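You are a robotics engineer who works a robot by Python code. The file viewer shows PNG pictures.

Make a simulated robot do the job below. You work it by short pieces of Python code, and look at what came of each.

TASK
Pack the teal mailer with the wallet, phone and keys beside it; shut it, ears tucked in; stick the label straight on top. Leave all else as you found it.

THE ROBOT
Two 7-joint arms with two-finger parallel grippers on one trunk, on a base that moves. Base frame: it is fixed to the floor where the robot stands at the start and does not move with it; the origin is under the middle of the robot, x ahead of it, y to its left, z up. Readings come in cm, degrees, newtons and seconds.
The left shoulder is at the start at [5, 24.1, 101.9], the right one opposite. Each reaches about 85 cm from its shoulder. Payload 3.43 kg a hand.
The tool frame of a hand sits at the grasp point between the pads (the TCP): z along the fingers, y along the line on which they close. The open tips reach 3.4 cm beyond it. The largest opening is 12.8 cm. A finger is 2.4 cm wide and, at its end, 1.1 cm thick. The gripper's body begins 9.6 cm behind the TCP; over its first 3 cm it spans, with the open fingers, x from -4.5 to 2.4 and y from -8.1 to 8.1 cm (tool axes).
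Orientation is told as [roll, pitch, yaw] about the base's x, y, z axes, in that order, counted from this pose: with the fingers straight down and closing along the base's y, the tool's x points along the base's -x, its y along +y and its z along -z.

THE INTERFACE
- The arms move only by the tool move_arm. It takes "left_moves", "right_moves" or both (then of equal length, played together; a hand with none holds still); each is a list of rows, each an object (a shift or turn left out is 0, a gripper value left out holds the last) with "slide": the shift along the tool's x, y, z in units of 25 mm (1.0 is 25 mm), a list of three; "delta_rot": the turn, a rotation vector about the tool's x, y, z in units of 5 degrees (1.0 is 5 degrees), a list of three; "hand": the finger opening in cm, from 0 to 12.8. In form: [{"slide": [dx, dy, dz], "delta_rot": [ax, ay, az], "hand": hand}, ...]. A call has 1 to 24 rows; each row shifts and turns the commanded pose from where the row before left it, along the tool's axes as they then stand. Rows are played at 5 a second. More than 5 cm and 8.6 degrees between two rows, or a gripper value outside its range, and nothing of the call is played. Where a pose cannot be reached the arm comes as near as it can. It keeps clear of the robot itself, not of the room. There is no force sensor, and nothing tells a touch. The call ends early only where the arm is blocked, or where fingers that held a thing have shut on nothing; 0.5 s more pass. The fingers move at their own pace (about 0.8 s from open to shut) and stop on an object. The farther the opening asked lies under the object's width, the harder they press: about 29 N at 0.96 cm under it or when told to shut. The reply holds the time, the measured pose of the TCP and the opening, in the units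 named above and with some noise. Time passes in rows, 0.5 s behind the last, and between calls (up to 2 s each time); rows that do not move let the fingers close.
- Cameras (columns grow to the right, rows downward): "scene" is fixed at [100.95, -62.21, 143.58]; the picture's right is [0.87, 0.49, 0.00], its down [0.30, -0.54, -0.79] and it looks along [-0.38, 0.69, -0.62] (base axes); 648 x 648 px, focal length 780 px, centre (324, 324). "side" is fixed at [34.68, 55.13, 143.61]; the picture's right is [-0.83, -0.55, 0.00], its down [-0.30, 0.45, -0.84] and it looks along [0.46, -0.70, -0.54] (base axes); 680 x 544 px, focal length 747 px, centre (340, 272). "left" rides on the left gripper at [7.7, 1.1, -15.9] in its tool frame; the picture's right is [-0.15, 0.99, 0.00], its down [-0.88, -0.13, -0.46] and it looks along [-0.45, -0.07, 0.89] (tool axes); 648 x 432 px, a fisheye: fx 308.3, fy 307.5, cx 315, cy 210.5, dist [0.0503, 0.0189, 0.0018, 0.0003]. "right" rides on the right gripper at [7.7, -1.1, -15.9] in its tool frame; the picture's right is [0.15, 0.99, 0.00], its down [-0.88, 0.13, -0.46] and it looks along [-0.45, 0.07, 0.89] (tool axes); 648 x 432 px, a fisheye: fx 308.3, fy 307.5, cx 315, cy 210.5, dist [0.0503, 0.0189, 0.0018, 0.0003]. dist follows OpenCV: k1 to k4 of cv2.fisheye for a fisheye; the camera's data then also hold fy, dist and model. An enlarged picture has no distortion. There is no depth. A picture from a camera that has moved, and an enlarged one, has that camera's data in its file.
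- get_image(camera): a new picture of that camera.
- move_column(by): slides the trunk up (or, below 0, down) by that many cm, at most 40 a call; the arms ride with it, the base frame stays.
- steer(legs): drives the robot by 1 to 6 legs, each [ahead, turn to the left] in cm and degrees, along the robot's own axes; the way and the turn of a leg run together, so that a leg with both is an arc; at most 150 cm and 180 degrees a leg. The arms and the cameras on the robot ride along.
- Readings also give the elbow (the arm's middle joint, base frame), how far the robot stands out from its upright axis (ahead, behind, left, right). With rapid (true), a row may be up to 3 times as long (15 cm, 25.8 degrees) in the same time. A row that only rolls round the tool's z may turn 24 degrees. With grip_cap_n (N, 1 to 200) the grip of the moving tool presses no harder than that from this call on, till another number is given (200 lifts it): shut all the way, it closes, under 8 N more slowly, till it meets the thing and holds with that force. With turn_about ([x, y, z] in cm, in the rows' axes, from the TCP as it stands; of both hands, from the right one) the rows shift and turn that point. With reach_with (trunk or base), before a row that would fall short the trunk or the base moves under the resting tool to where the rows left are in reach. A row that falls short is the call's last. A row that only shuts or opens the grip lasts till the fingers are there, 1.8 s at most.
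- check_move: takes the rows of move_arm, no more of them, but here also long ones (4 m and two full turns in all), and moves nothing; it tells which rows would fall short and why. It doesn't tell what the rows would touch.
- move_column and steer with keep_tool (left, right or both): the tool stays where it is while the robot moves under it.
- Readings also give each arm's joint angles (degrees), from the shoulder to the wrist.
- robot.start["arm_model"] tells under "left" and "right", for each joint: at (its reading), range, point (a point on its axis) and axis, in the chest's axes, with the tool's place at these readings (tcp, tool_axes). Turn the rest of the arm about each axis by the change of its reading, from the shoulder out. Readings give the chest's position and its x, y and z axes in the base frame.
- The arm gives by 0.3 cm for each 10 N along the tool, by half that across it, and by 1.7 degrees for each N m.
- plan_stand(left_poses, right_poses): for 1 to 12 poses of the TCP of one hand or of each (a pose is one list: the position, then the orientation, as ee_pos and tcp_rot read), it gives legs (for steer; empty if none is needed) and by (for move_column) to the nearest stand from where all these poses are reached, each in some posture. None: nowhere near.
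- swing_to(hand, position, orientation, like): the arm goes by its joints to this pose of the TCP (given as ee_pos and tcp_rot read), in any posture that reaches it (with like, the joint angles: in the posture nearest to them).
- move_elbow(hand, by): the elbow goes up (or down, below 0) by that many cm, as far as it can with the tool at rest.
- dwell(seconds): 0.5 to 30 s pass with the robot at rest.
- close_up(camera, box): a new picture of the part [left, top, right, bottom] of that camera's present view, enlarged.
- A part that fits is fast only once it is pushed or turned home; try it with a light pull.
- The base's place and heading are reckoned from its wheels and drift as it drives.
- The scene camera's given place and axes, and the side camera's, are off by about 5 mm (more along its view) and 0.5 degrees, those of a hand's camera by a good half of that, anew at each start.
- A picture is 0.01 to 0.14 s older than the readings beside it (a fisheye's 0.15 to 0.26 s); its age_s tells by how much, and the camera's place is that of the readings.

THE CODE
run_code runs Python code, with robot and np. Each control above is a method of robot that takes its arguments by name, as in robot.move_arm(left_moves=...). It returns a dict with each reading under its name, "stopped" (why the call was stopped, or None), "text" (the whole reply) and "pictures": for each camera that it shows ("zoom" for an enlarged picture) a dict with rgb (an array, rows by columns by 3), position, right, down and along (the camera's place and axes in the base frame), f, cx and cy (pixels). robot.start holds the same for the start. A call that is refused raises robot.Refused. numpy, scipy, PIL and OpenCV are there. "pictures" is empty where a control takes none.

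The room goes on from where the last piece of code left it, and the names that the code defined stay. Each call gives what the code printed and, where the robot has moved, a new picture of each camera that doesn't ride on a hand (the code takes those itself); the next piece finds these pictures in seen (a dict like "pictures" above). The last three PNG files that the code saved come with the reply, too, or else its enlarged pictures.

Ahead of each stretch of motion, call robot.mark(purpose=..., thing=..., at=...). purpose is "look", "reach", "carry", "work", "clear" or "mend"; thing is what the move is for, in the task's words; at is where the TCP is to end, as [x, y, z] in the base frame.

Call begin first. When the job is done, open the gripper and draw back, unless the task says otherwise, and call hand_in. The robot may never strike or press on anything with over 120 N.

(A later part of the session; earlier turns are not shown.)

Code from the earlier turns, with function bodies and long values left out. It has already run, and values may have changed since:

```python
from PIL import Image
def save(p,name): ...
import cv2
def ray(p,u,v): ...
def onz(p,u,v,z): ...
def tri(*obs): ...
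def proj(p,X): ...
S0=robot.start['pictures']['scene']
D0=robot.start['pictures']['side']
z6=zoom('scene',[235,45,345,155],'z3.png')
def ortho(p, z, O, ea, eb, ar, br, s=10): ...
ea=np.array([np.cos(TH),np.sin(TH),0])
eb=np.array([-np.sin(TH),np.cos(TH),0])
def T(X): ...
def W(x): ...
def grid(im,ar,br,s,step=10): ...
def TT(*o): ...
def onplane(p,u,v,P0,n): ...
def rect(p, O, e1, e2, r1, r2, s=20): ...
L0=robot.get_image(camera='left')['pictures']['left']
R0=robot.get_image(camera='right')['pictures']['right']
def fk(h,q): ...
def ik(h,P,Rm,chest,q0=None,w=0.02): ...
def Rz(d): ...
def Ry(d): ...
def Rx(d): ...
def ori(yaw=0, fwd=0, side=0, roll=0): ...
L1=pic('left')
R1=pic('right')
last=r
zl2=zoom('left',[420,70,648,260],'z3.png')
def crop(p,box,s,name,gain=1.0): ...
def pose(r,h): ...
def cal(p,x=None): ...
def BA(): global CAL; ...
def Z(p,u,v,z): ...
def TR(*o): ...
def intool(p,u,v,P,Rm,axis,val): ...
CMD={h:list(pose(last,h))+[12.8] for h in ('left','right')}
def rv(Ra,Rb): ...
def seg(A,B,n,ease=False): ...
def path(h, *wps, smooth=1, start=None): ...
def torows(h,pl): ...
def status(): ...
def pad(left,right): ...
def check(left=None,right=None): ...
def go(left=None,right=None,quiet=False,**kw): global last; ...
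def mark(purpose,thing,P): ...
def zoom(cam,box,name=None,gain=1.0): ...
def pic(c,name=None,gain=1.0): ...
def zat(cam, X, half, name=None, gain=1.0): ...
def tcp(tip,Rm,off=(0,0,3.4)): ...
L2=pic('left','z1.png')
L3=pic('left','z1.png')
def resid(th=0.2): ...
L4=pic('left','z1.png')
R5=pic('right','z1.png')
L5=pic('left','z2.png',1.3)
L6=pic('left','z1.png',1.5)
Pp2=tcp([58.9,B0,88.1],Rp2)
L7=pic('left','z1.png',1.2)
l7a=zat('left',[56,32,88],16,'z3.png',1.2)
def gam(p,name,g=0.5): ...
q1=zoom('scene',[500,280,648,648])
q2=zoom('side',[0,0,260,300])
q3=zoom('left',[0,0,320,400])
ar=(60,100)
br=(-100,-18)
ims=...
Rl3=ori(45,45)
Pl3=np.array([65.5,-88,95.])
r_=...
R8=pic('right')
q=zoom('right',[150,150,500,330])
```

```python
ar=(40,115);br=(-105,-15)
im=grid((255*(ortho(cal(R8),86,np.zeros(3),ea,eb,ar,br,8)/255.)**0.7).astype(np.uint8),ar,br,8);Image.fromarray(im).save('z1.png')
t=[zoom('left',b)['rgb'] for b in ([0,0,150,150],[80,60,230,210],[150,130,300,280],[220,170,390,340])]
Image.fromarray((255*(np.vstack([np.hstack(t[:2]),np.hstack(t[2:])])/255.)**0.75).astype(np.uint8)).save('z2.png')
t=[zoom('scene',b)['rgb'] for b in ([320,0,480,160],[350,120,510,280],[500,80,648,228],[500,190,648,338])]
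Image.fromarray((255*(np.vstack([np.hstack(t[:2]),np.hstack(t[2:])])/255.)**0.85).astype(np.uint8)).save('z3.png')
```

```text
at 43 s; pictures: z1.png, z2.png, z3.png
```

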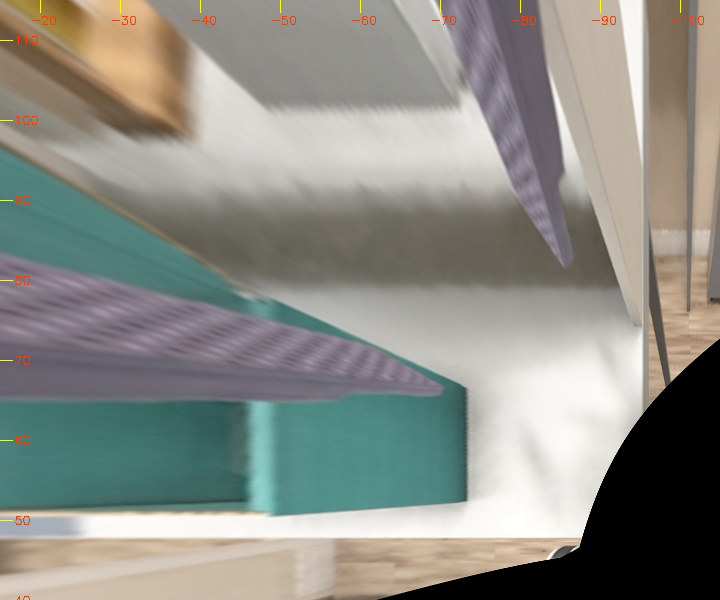

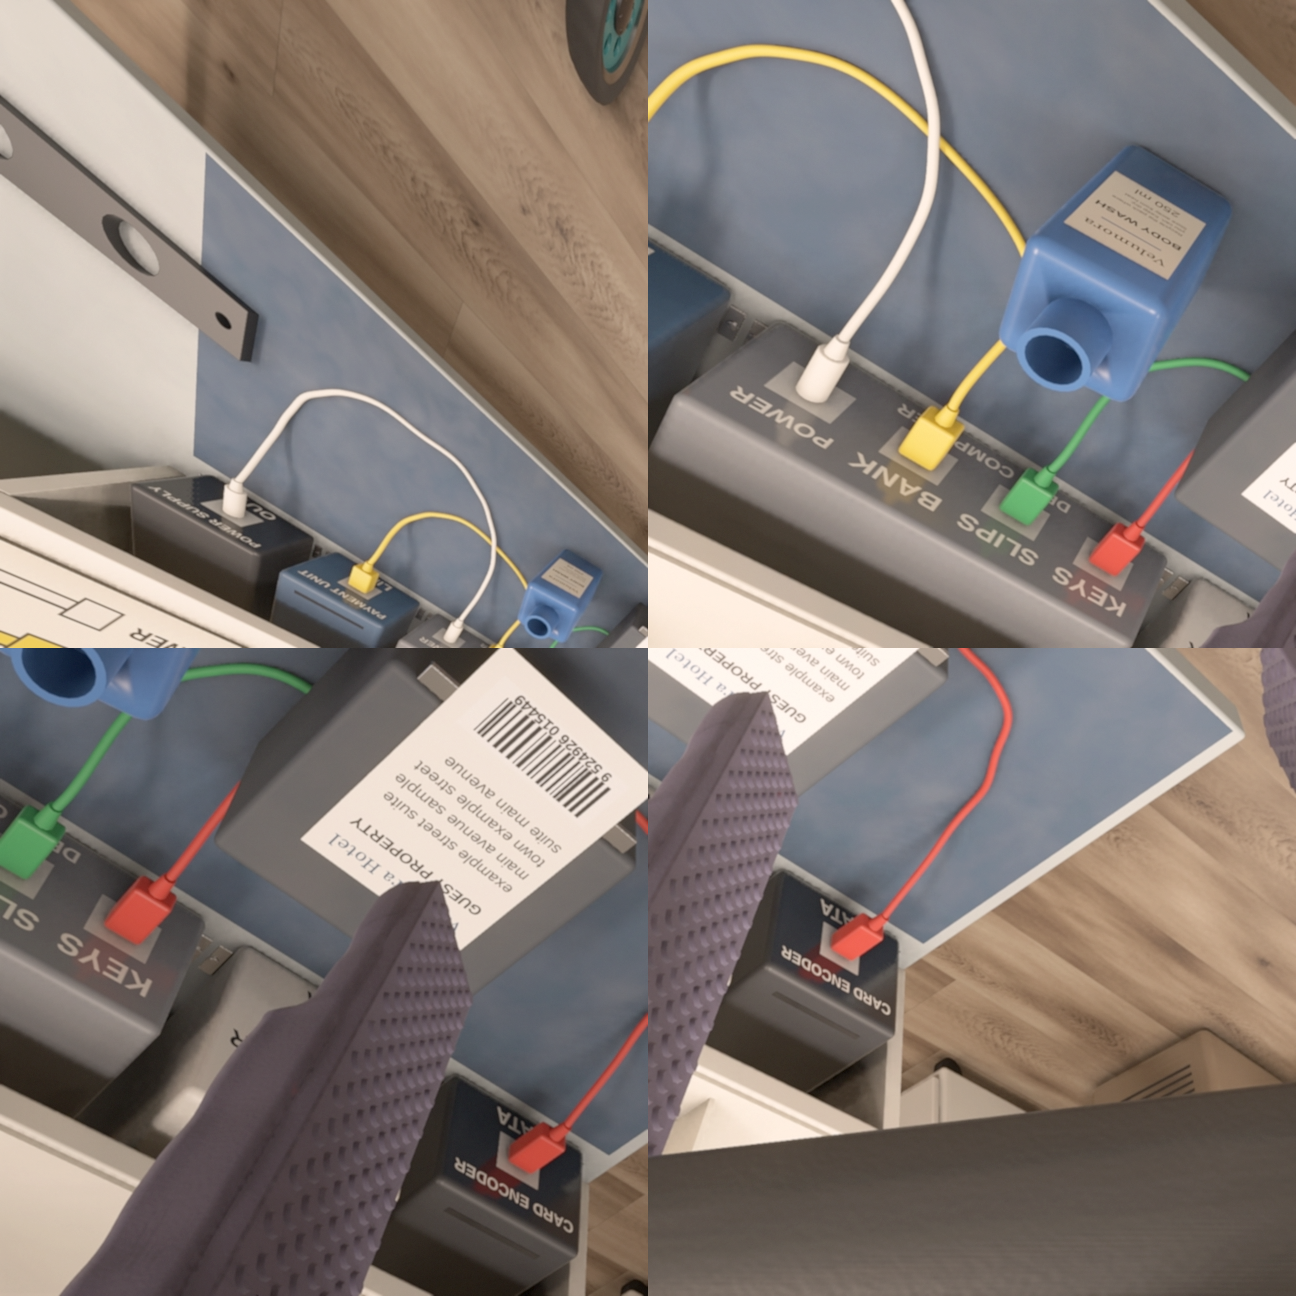

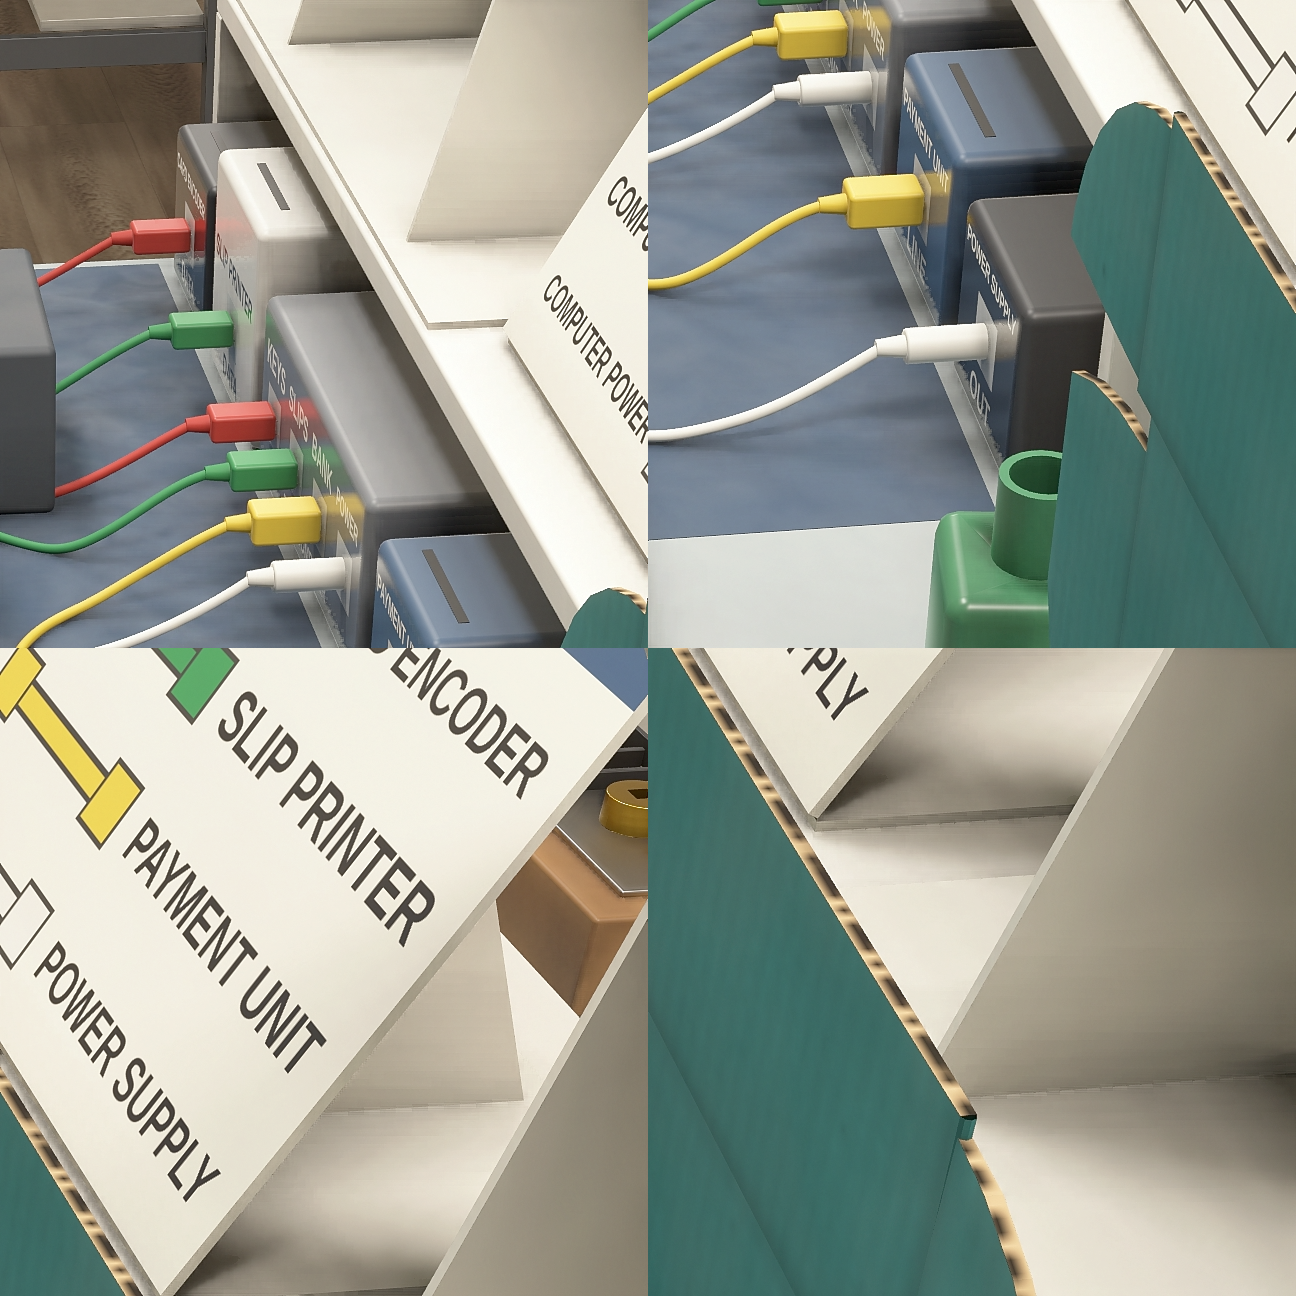

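```python
u1=zoom('right',[160,180,260,260]);gam(u1,'z1.png',0.7)
u2=zoom('right',[290,225,410,305]);gam(u2,'z2.png',0.7)
u3=zoom('right',[0,0,220,280]);gam(u3,'z3.png',0.8)
```

```text
at 43 s; pictures: z1.png, z2.png, z3.png
```

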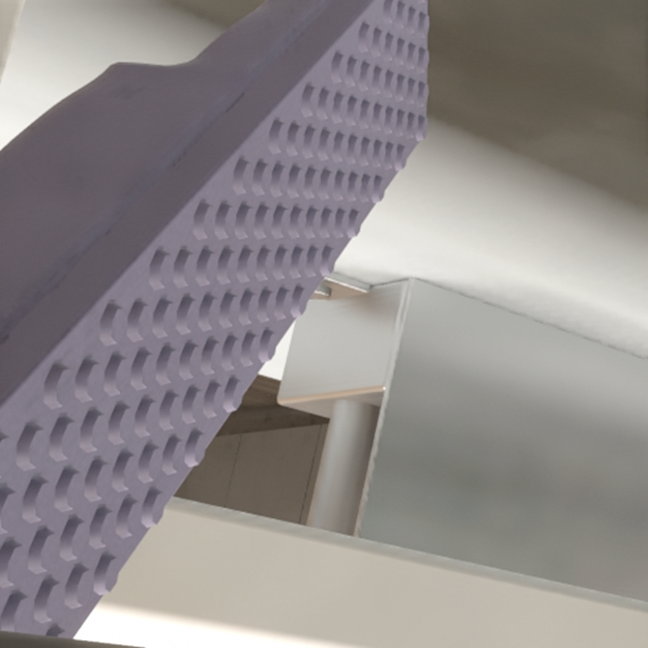

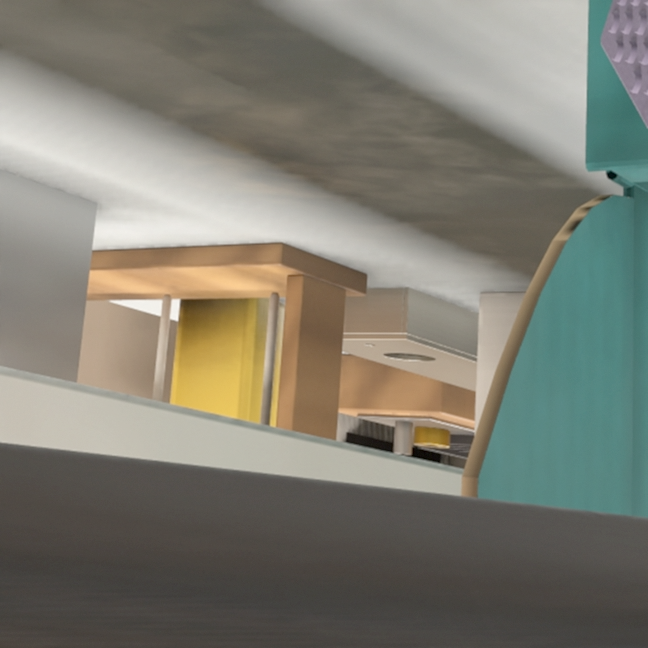

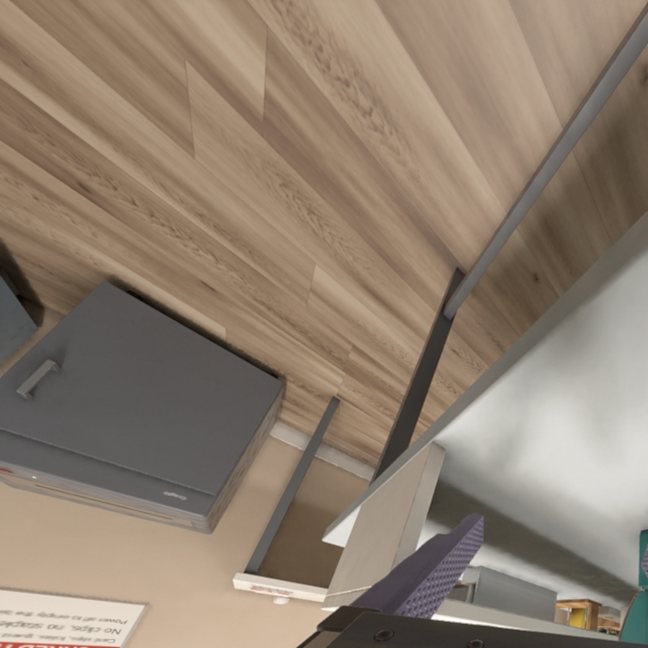

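```python
t=[zoom('side',[x,0,x+175,140])['rgb'][:260] for x in (0,168,336,505)]
Image.fromarray(np.vstack([np.hstack(t[:2]),np.hstack(t[2:])])).save('z1.png')
ar=(-60,130);br=(-190,130)
ims=[grid(ortho(cal(p) if 'cam' in p else p,0,np.zeros(3),ea,eb,ar,br,2.2),ar,br,2.2,20) for p in (R0,L0,R1,L1,L7,R8)]
Image.fromarray(np.vstack([np.hstack(ims[i:i+2]) for i in range(0,6,2)])).save('z2.png')
print('far corner',Z(R8,78,187,86))
u3=zoom('right',[480,170,648,432]);gam(u3,'z3.png',0.9)
```

```text
far corner [119.4  -95.29  86.  ]
at 43 s; pictures: z1.png, z2.png, z3.png
```

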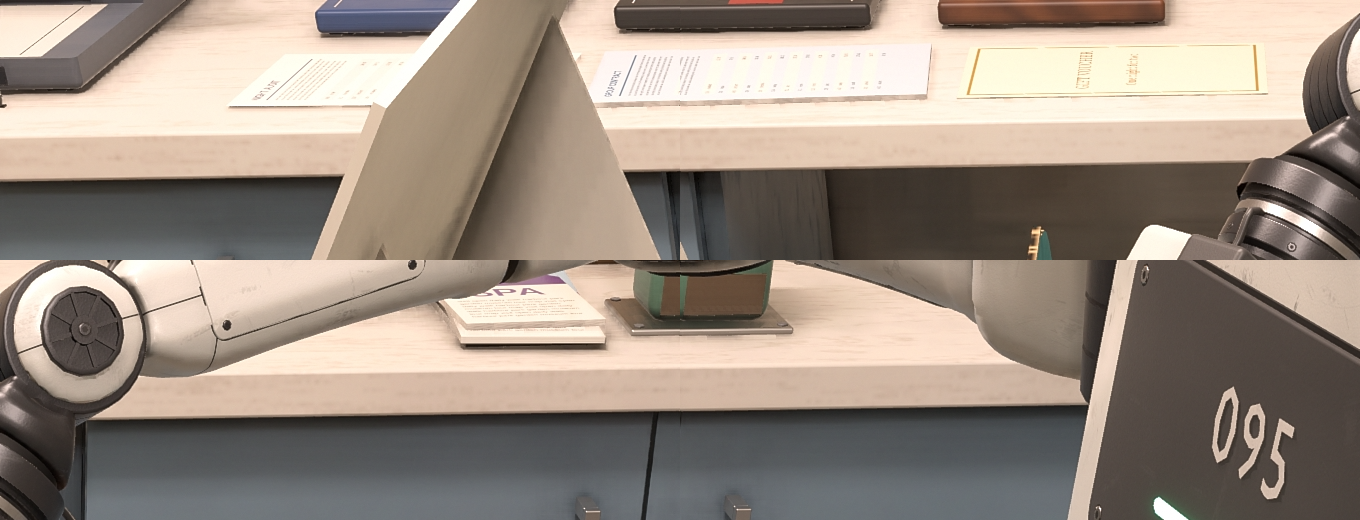

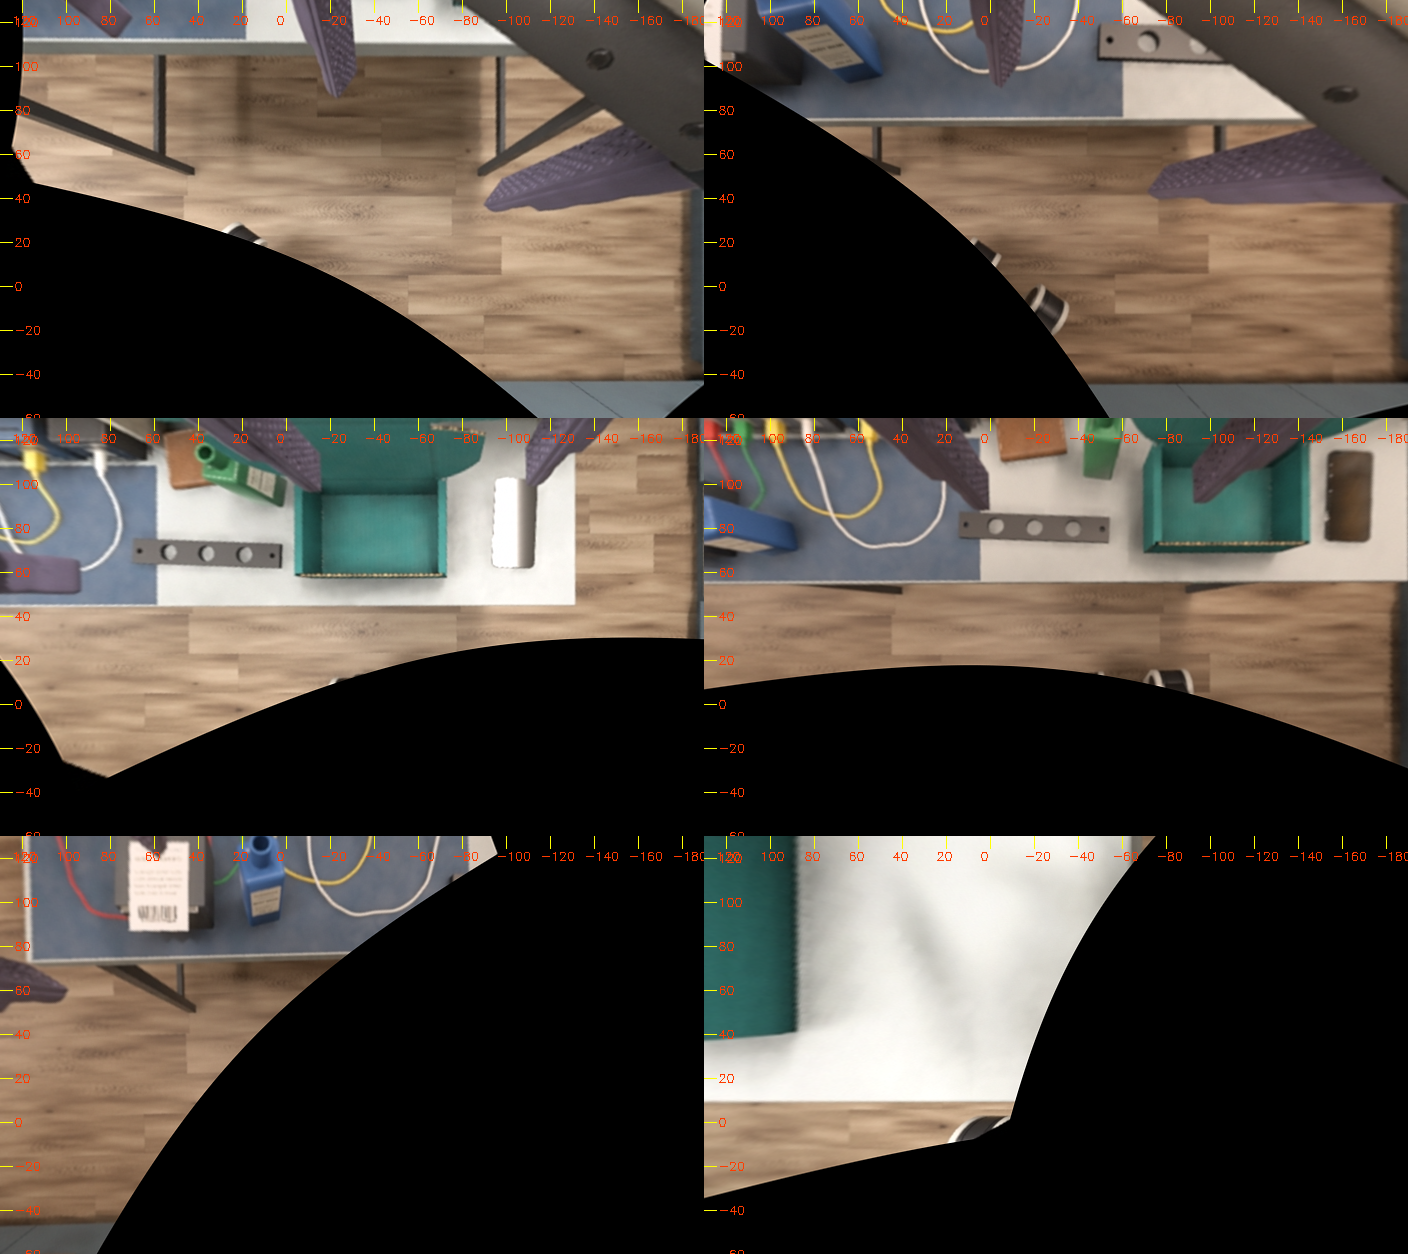

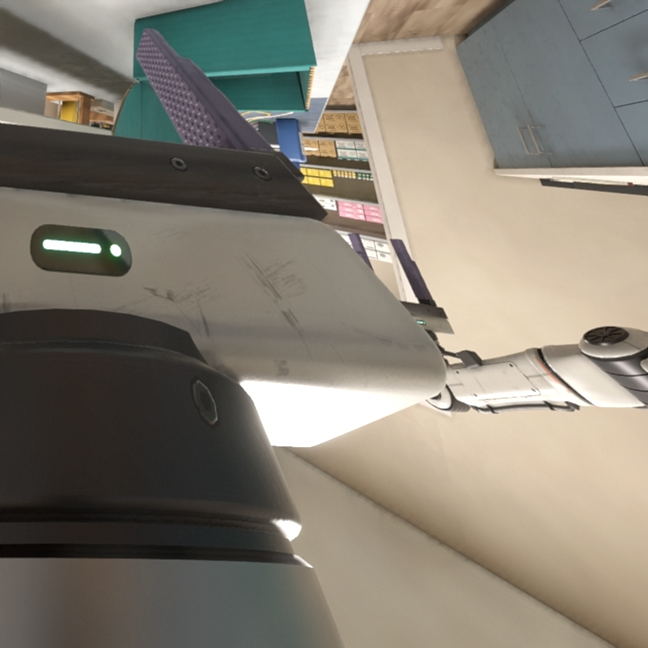

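```python
Rl4=ori(0,50);Pl4=np.array([62,-87.5,96.5])
r_=path('right',([62.5,-88.5,96],ori(25,48),None,4),(Pl4,Rl4,None,4),smooth=2)
check(right=r_)
mark('look','keys',Pl4)
go(right=r_)
R9=pic('right');gam(R9,'z1.png',0.8);q=zoom('right',[230,160,430,310]);gam(q,'z2.png',0.8)
```

```text
right 8 rows; max step 0.8 6.27
every row is in reach
left at [ 39.97  18.96 118.03] err [-0.03 -0.04  0.03] rot err [0.19 0.1  0.15] w 9.01 q [ 137.   81.  -97.   57.   65. -112.   19.] elbow [ 17.  -1. 124.]
right at [ 61.96 -87.67  96.52] err [-0.04 -0.17  0.02] rot err [-0.25 -0.5  -0.11] w 12.76 q [ 82.  78. -97. 126.  32. -54.  72.] elbow [  24. -109.  117.]
t 45.5 chest [  8.8  -55.67 118.74]
at 45 s; pictures: scene, side, z1.png, z2.png
```

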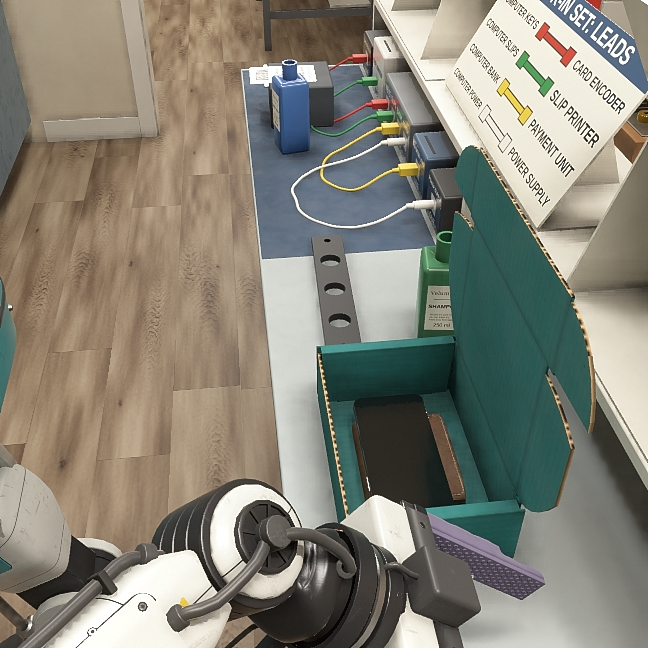

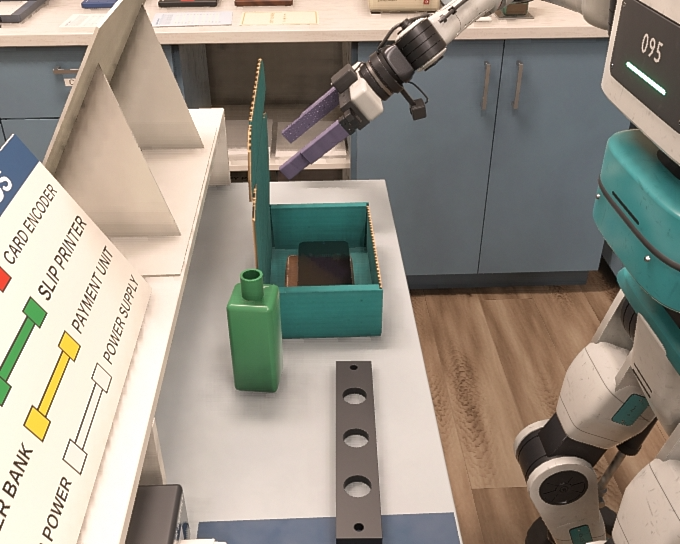

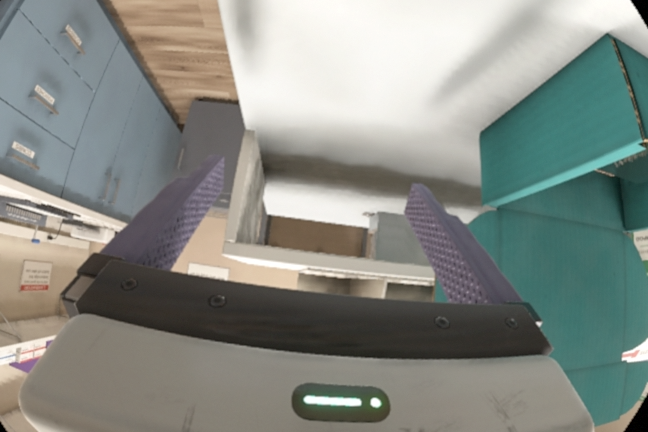

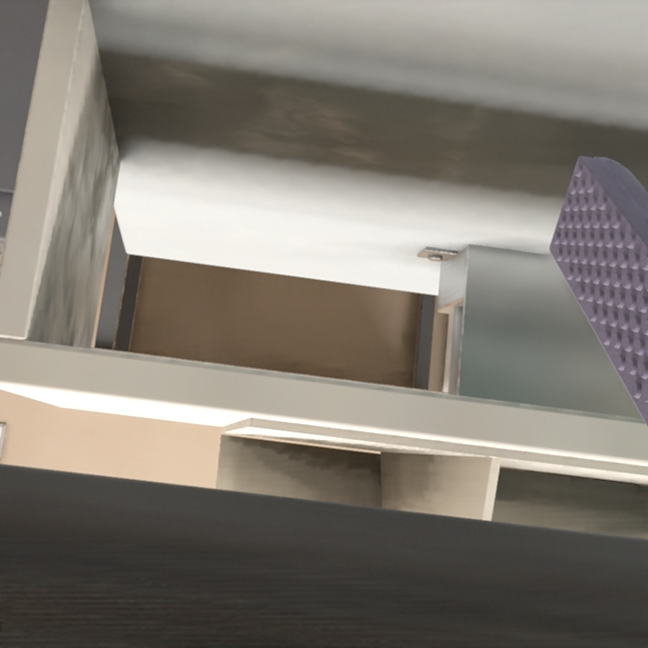

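```python
Rl5=ori(0,56,0,-168);Pl5=np.array([71,-17.5,146.5])
print(ik('left',Pl5-np.array([8.8,-55.7,0]),Rl5,np.array([0,0,118.8]),[140,20,-90,40,90,-90,150]))
l=path('left',(Pl5,Rl5,12.8,18),smooth=2)
check(l)
```

```text
(array([ 156.3 ,   30.18, -141.67,   48.08,  131.08,  -64.57,  172.  ]), np.float64(0.00025545731719106026), array([ 17.46,  38.63, 143.28]))
left 18 rows; max step 3.1 6.95
every row is in reach
at 45 s; pictures: scene, side
```

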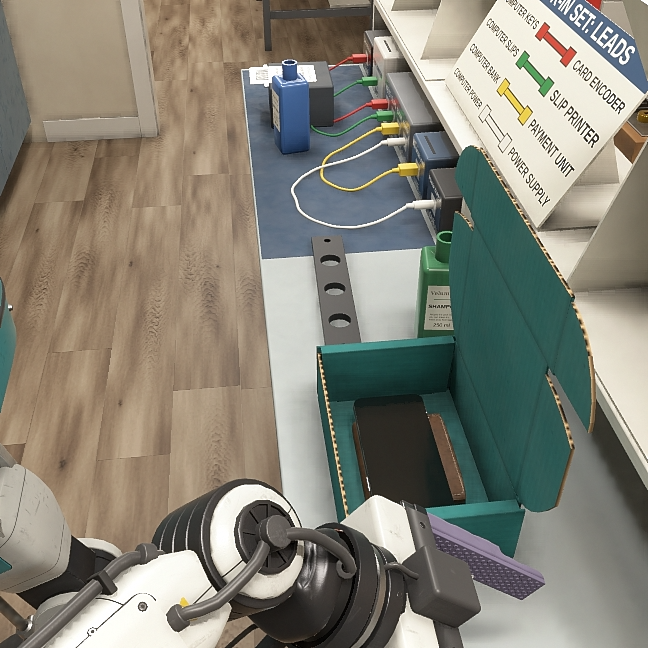

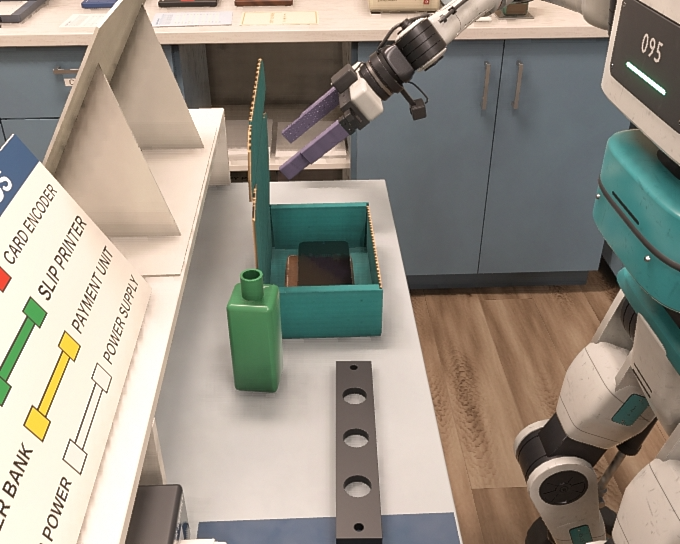

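```python
Rl5=ori(0,52,0,-145);Pl5=np.array([70.5,-19,145.5])
l=path('left',(Pl5,Rl5,12.8,16),smooth=2)
check(l)
mark('look','keys',Pl5)
go(l)
L9=pic('left');Image.fromarray(cv2.resize(L9['rgb'],None,fx=2,fy=2,interpolation=cv2.INTER_CUBIC)).save('z1.png')
ar=(40,130);br=(-105,55)
Image.fromarray(grid(ortho(cal(L9),86,np.zeros(3),ea,eb,ar,br,8),ar,br,8)).save('z2.png')
```

```text
left 16 rows; max step 3.5 6.46
every row is in reach
left at [ 70.49 -19.24 145.3 ] err [-0.01 -0.24 -0.2 ] rot err [0.21 0.07 0.05] w 12.8 q [135.  33. -86.  45.  87. -86. 156.] elbow [ 32. -16. 138.]
right at [ 61.95 -87.67  96.49] err [-0.05 -0.17 -0.01] rot err [-0.26 -0.3  -0.11] w 12.76 q [ 82.  78. -97. 126.  32. -54.  72.] elbow [  24. -109.  117.]
t 49.1 chest [  8.76 -55.72 118.61]
at 49 s; pictures: scene, side, z1.png, z2.png
```

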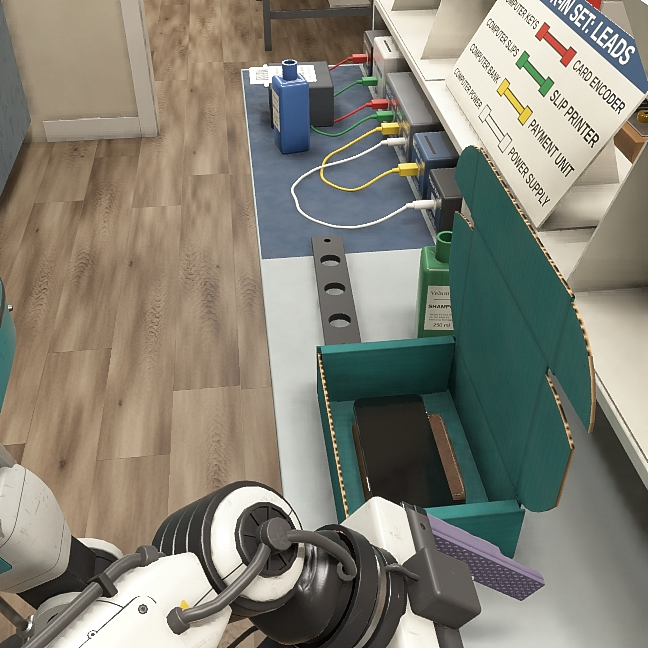

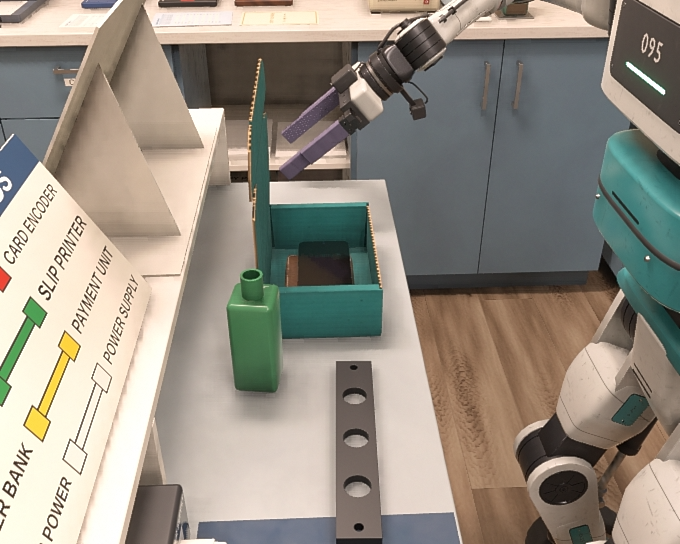

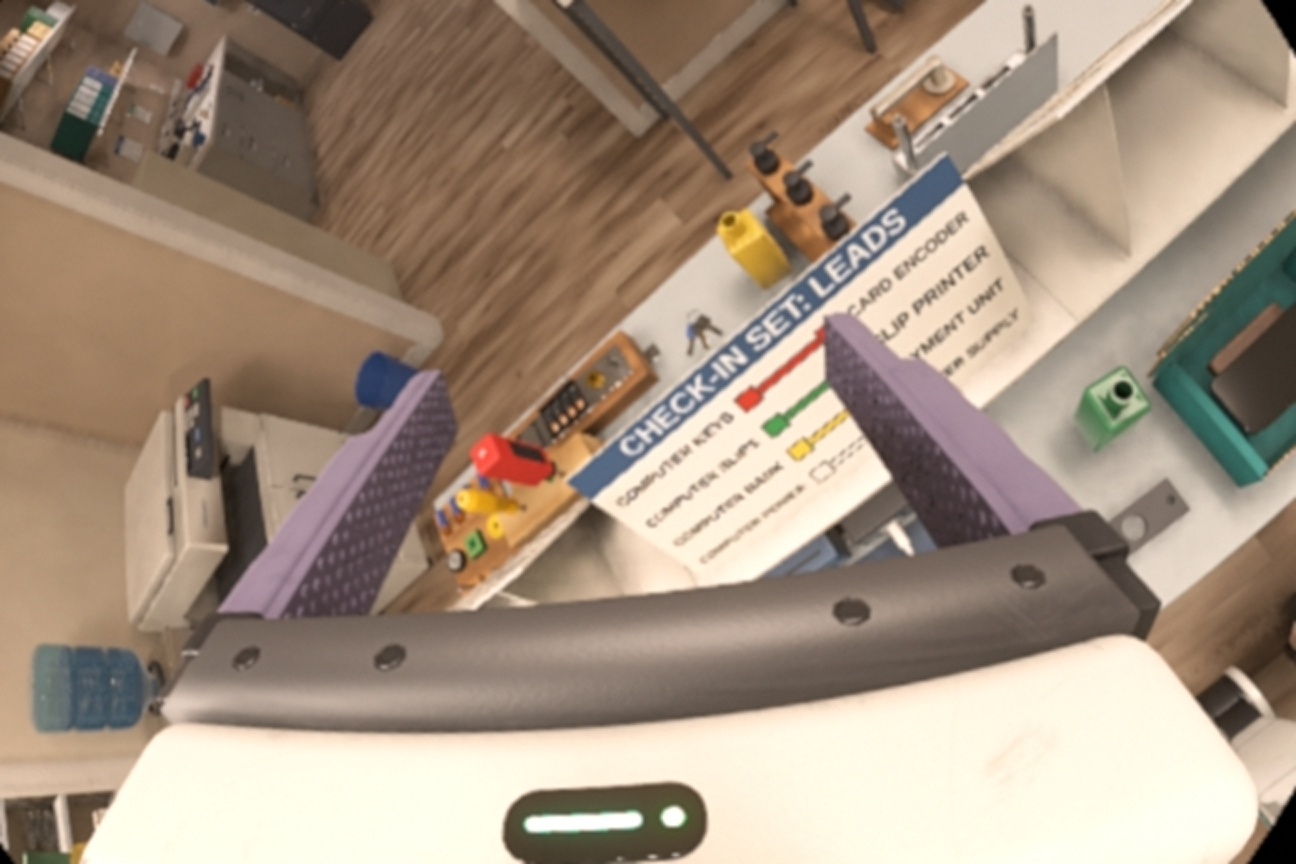

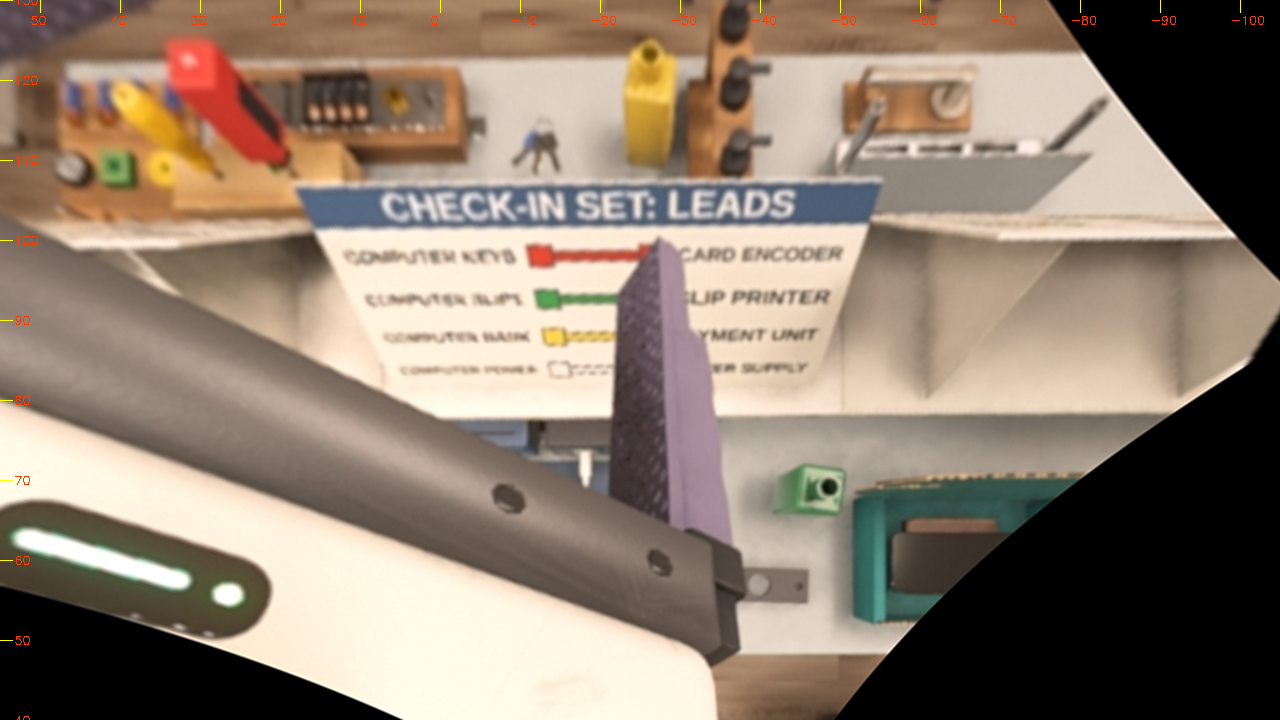

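```python
k1=zat('left',[112,-12.3,86],17,'z1.png')
ar=(-60,330);br=(-220,220)
ims=[grid(ortho(cal(p),0,np.zeros(3),ea,eb,ar,br,1.6),ar,br,1.6,20) for p in (L9,R9,R8,L7)]
Image.fromarray(np.vstack([np.hstack(ims[i:i+2]) for i in range(0,4,2)])).save('z2.png')
k2=zoom('left',[40,60,260,330],'z3.png')
for nm,u,v in [('leg',727,177),('leg2',871,52),('leg3',795,3),('wall corner R',643,134),('wall R2',780,8),('wall corner L',445,335),('bin',400,375),('printer',420,572)]: print(nm,Z(L9,u/2,v/2,0))
for nm,u,v in [('door frame',159,137),('wall',45,141),('shelf leg',268,50)]: print(nm,Z(S0,u,v,0))
print('R9 shredder',Z(R9,192,98,0),Z(R9,238,102,0),'cab',Z(R9,180,125,0),Z(R9,105,0,0))
print('R8 shredder',Z(R8,72,48,0),Z(R8,0,12,0),'leg',Z(R8,103,56,0))
```

```text
leg [209.55 -37.26   0.  ]
leg2 [ 209.81 -104.06    0.  ]
leg3 [ 255.1  -105.54    0.  ]
wall corner R [256.81 -26.55   0.  ]
wall R2 [ 258.66 -100.46    0.  ]
wall corner L [256.57  93.6    0.  ]
bin [261.6 126.5   0. ]
printer [170.49 149.76   0.  ]
door frame [ 12.1  201.16   0.  ]
wall [-35.18 203.05   0.  ]
shelf leg [ 64.19 299.75   0.  ]
R9 shredder [ 215.03 -165.67    0.  ] [ 214.65 -134.5     0.  ] cab [ 257.96 -188.26    0.  ] [ 132.22 -186.27    0.  ]
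R8 shredder [ 212.29 -118.86    0.  ] [ 213.85 -159.65    0.  ] leg [ 205.16 -102.61    0.  ]
at 49 s; pictures: z1.png, z2.png, z3.png
```

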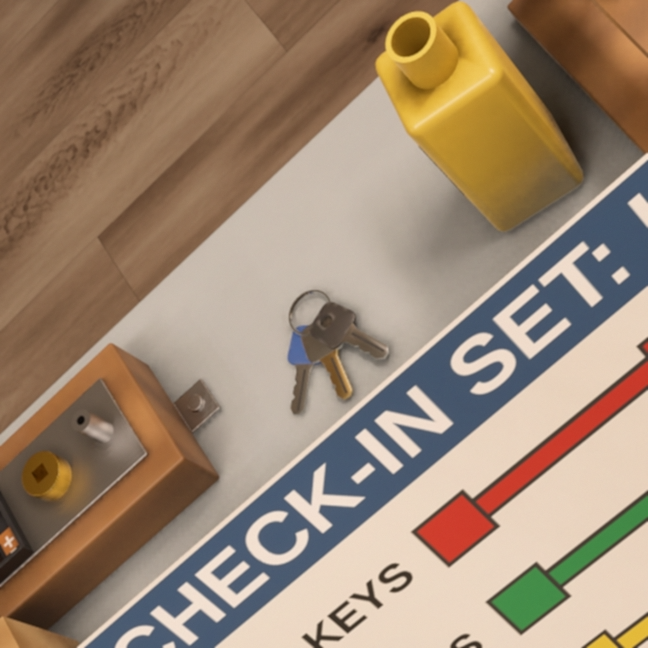

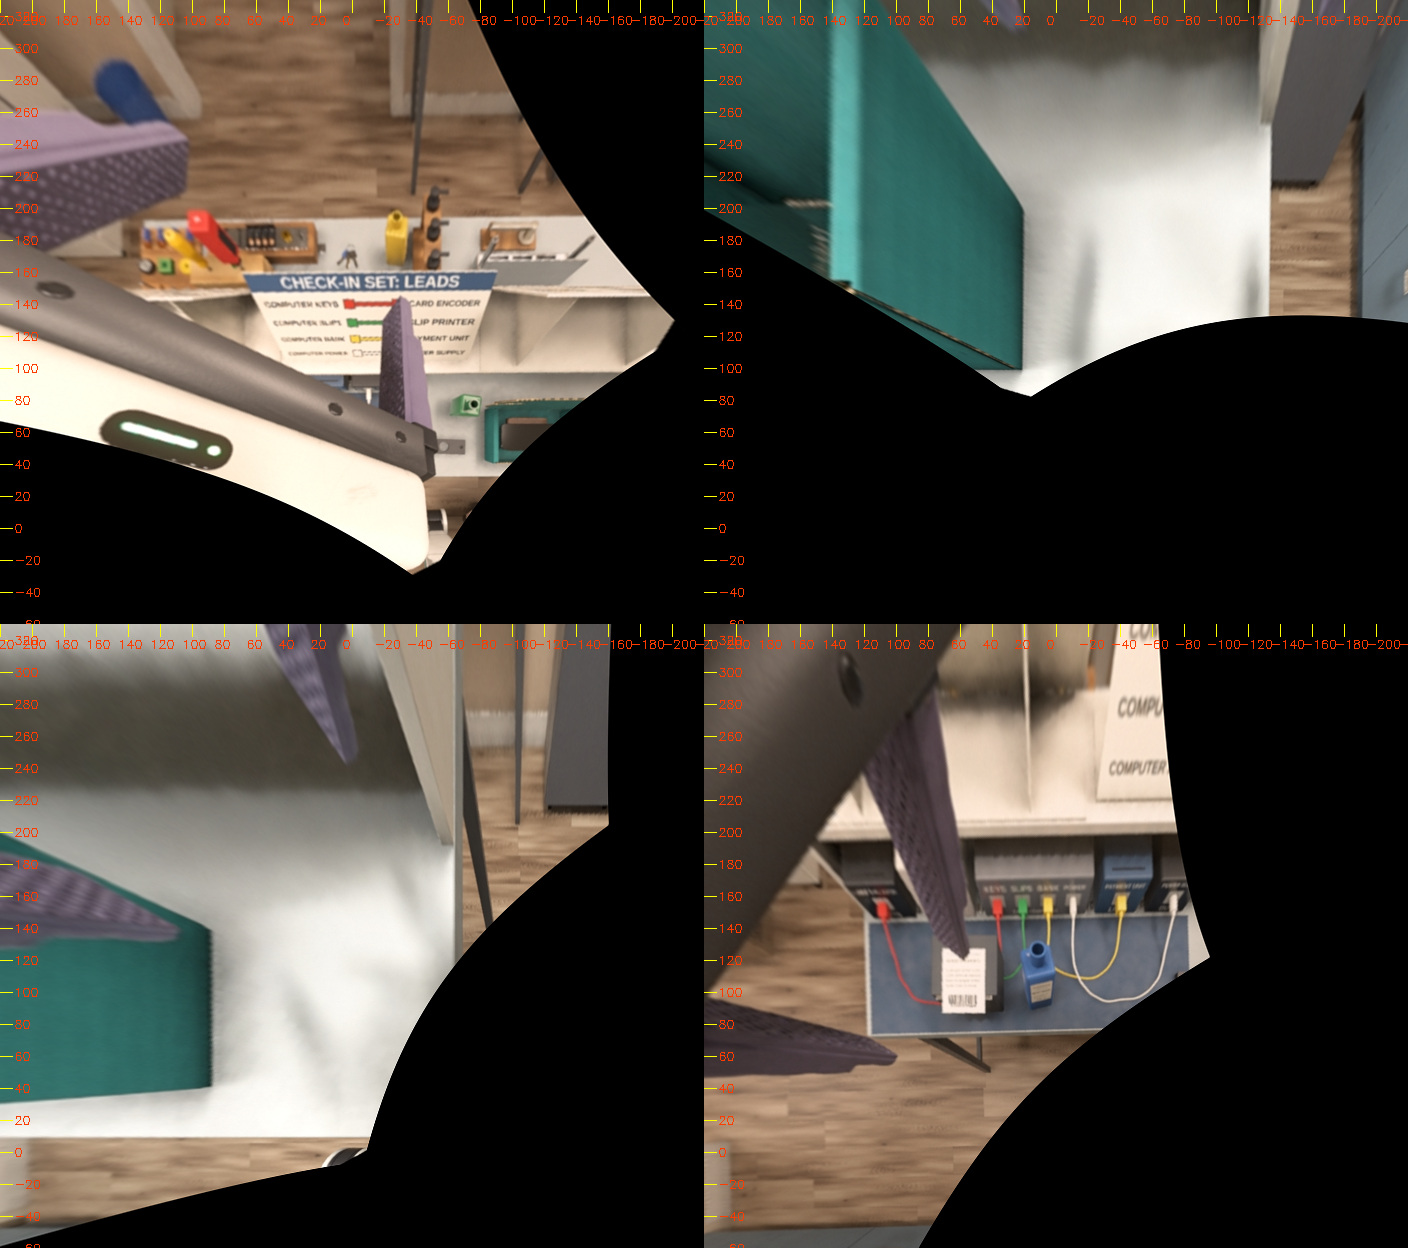

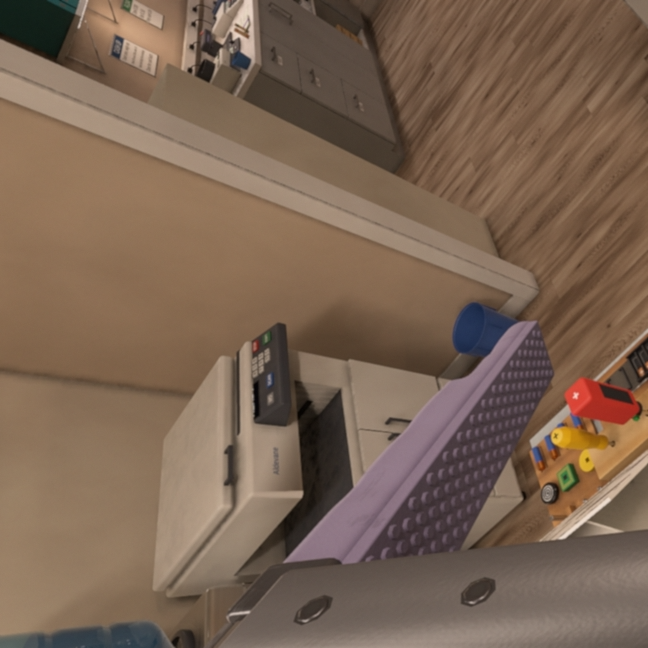

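```python
ar=(-60,260);br=(20,220)
ims=[grid(ortho(cal(p),z,np.zeros(3),ea,eb,ar,br,2.2),ar,br,2.2,20) for p,z in ((L7,0),(L9,0),(L9,105))]
Image.fromarray(np.hstack(ims)).save('z1.png')
P=Z(k2,524,497,5);print('printer bottom corner',P)
n=np.array([1.,0,0]);kc=cal(k2)
for u,v in [(303,497),(256,497),(153,590),(292,424),(252,424)]: print((u,v),onplane(kc,u,v,P,n),onplane(kc,u,v,P,np.array([0,1.,0])))
print('panel',[Z(k2,292,424,z) for z in (90,95,100,105)])
print('keys',[Z(k1,u,v,86.3) for u,v in [(315,291),(288,360),(357,315),(297,413),(349,399),(388,356),(325,335)]])
print('yellow',Z(k1,505,231,86),Z(k1,583,180,86),'wood box',Z(k1,218,478,86),'far edge',Z(k1,250,200,86))
print('sign top',TR((L9,945/2,152/2),(D0,14,134)),TR((L9,945/2,152/2),(L6,640,308)))
```

```text
printer bottom corner [166.61 137.2    5.  ]
(303, 497) [166.61 141.39  84.88] [163.97 137.2   86.77]
(256, 497) [166.61 142.    96.48] [163.6 137.2  98.3]
(153, 590) [166.61 196.36 102.53] [138.61 137.2  117.84]
(292, 424) [166.61 106.86 101.94] [190.73 137.2   88.62]
(252, 424) [166.61 108.72 109.77] [188.94 137.2   99.11]
panel [array([188.22, 134.05,  90.  ]), array([179.17, 122.66,  95.  ]), array([170.12, 111.27, 100.  ]), array([161.07,  99.88, 105.  ])]
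keys [array([114.17, -13.85,  86.3 ]), array([111.92, -10.46,  86.3 ]), array([111.16, -14.91,  86.3 ]), array([108.93,  -9.23,  86.3 ]), array([107.46, -11.97,  86.3 ]), array([107.91, -14.95,  86.3 ]), array([111.55, -12.9 ,  86.3 ])]
yellow [109.24 -23.48  86.  ] [108.5  -27.94  86.  ] wood box [109.28  -3.45  86.  ] far edge [122.21 -13.84  86.  ]
sign top (array([ 88.01, -42.47, 117.04]), [0.24, 0.24]) (array([ 88.62, -42.6 , 116.59]), [0.09, 0.09])
at 49 s; pictures: z1.png
```

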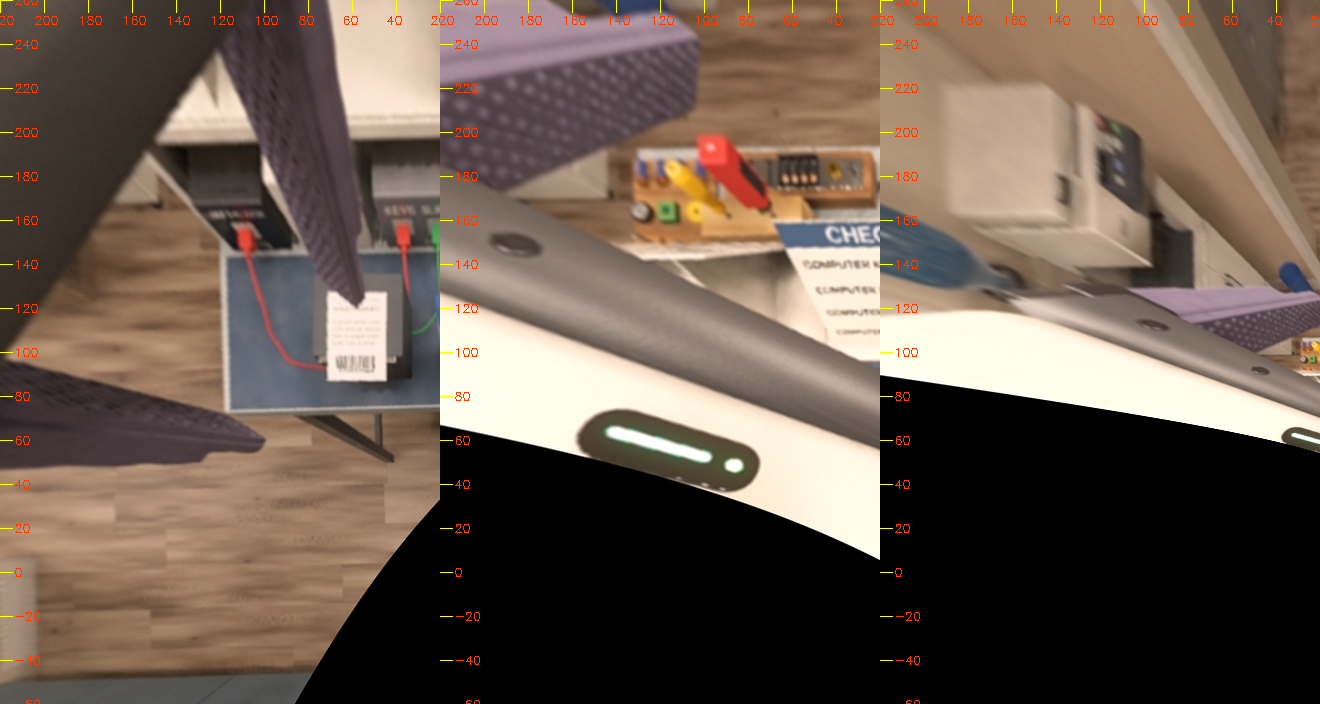

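```python
def base():
    x,y,h=last['robot x, y, heading'];P=T([x,y,0]);return P[0],P[1],(h-35.8+180)%360-180
def sync():
    for h in CMD: CMD[h][:2]=pose(last,h)
def drive(legs,**kw):
    global last
    last=robot.steer(legs=[[float(a),float(b)] for a,b in legs],**kw);sync();print('stopped:',last['stopped'],'base',np.round(base(),1),'out',last['stands out'])
l=path('left',([53,-42,120],ori(0,25),None,21),smooth=2)
r_=path('right',([55,-86,104],ori(0,38),None,8),([53.5,-67,118],ori(-15,22),8,13),smooth=3)
check(l,r_)
mark('reach','keys',[111.5,-12.7,89.4])
go(l,r_);print(last['stands out'],base())
drive([[0,90-base()[2]],[49-base()[1],0],[62.8,-90]])
pic('left','z1.png');pic('right','z2.png')
```

```text
left 21 rows; max step 1.84 6.95
right 21 rows; max step 1.82 1.68
every row is in reach
left at [ 53.   -42.04 119.94] err [ 0.   -0.04 -0.06] rot err [ 0.63 -0.2   0.1 ] w 12.8 q [124.  35. -86. 108. 100. -96.  72.] elbow [ 34. -15. 134.]
right at [ 53.48 -66.78 118.13] err [-0.02  0.22  0.13] rot err [ 0.03  0.1  -0.1 ] w 7.98 q [ 121.   31.  -86.  106.   99. -102.   91.] elbow [ 39. -93. 133.]
t 53.7 chest [  8.77 -55.71 118.64]
[48.0, 28.0, 46.3, 44.0] (np.float64(9.163644271492826), np.float64(-55.914643195370004), 1.8000000000000114)
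stopped: None base [51.3 92.3 -0.9] out [47.9, 28.0, 46.4, 43.9]
at 67 s; pictures: scene, side, z1.png, z2.png
```

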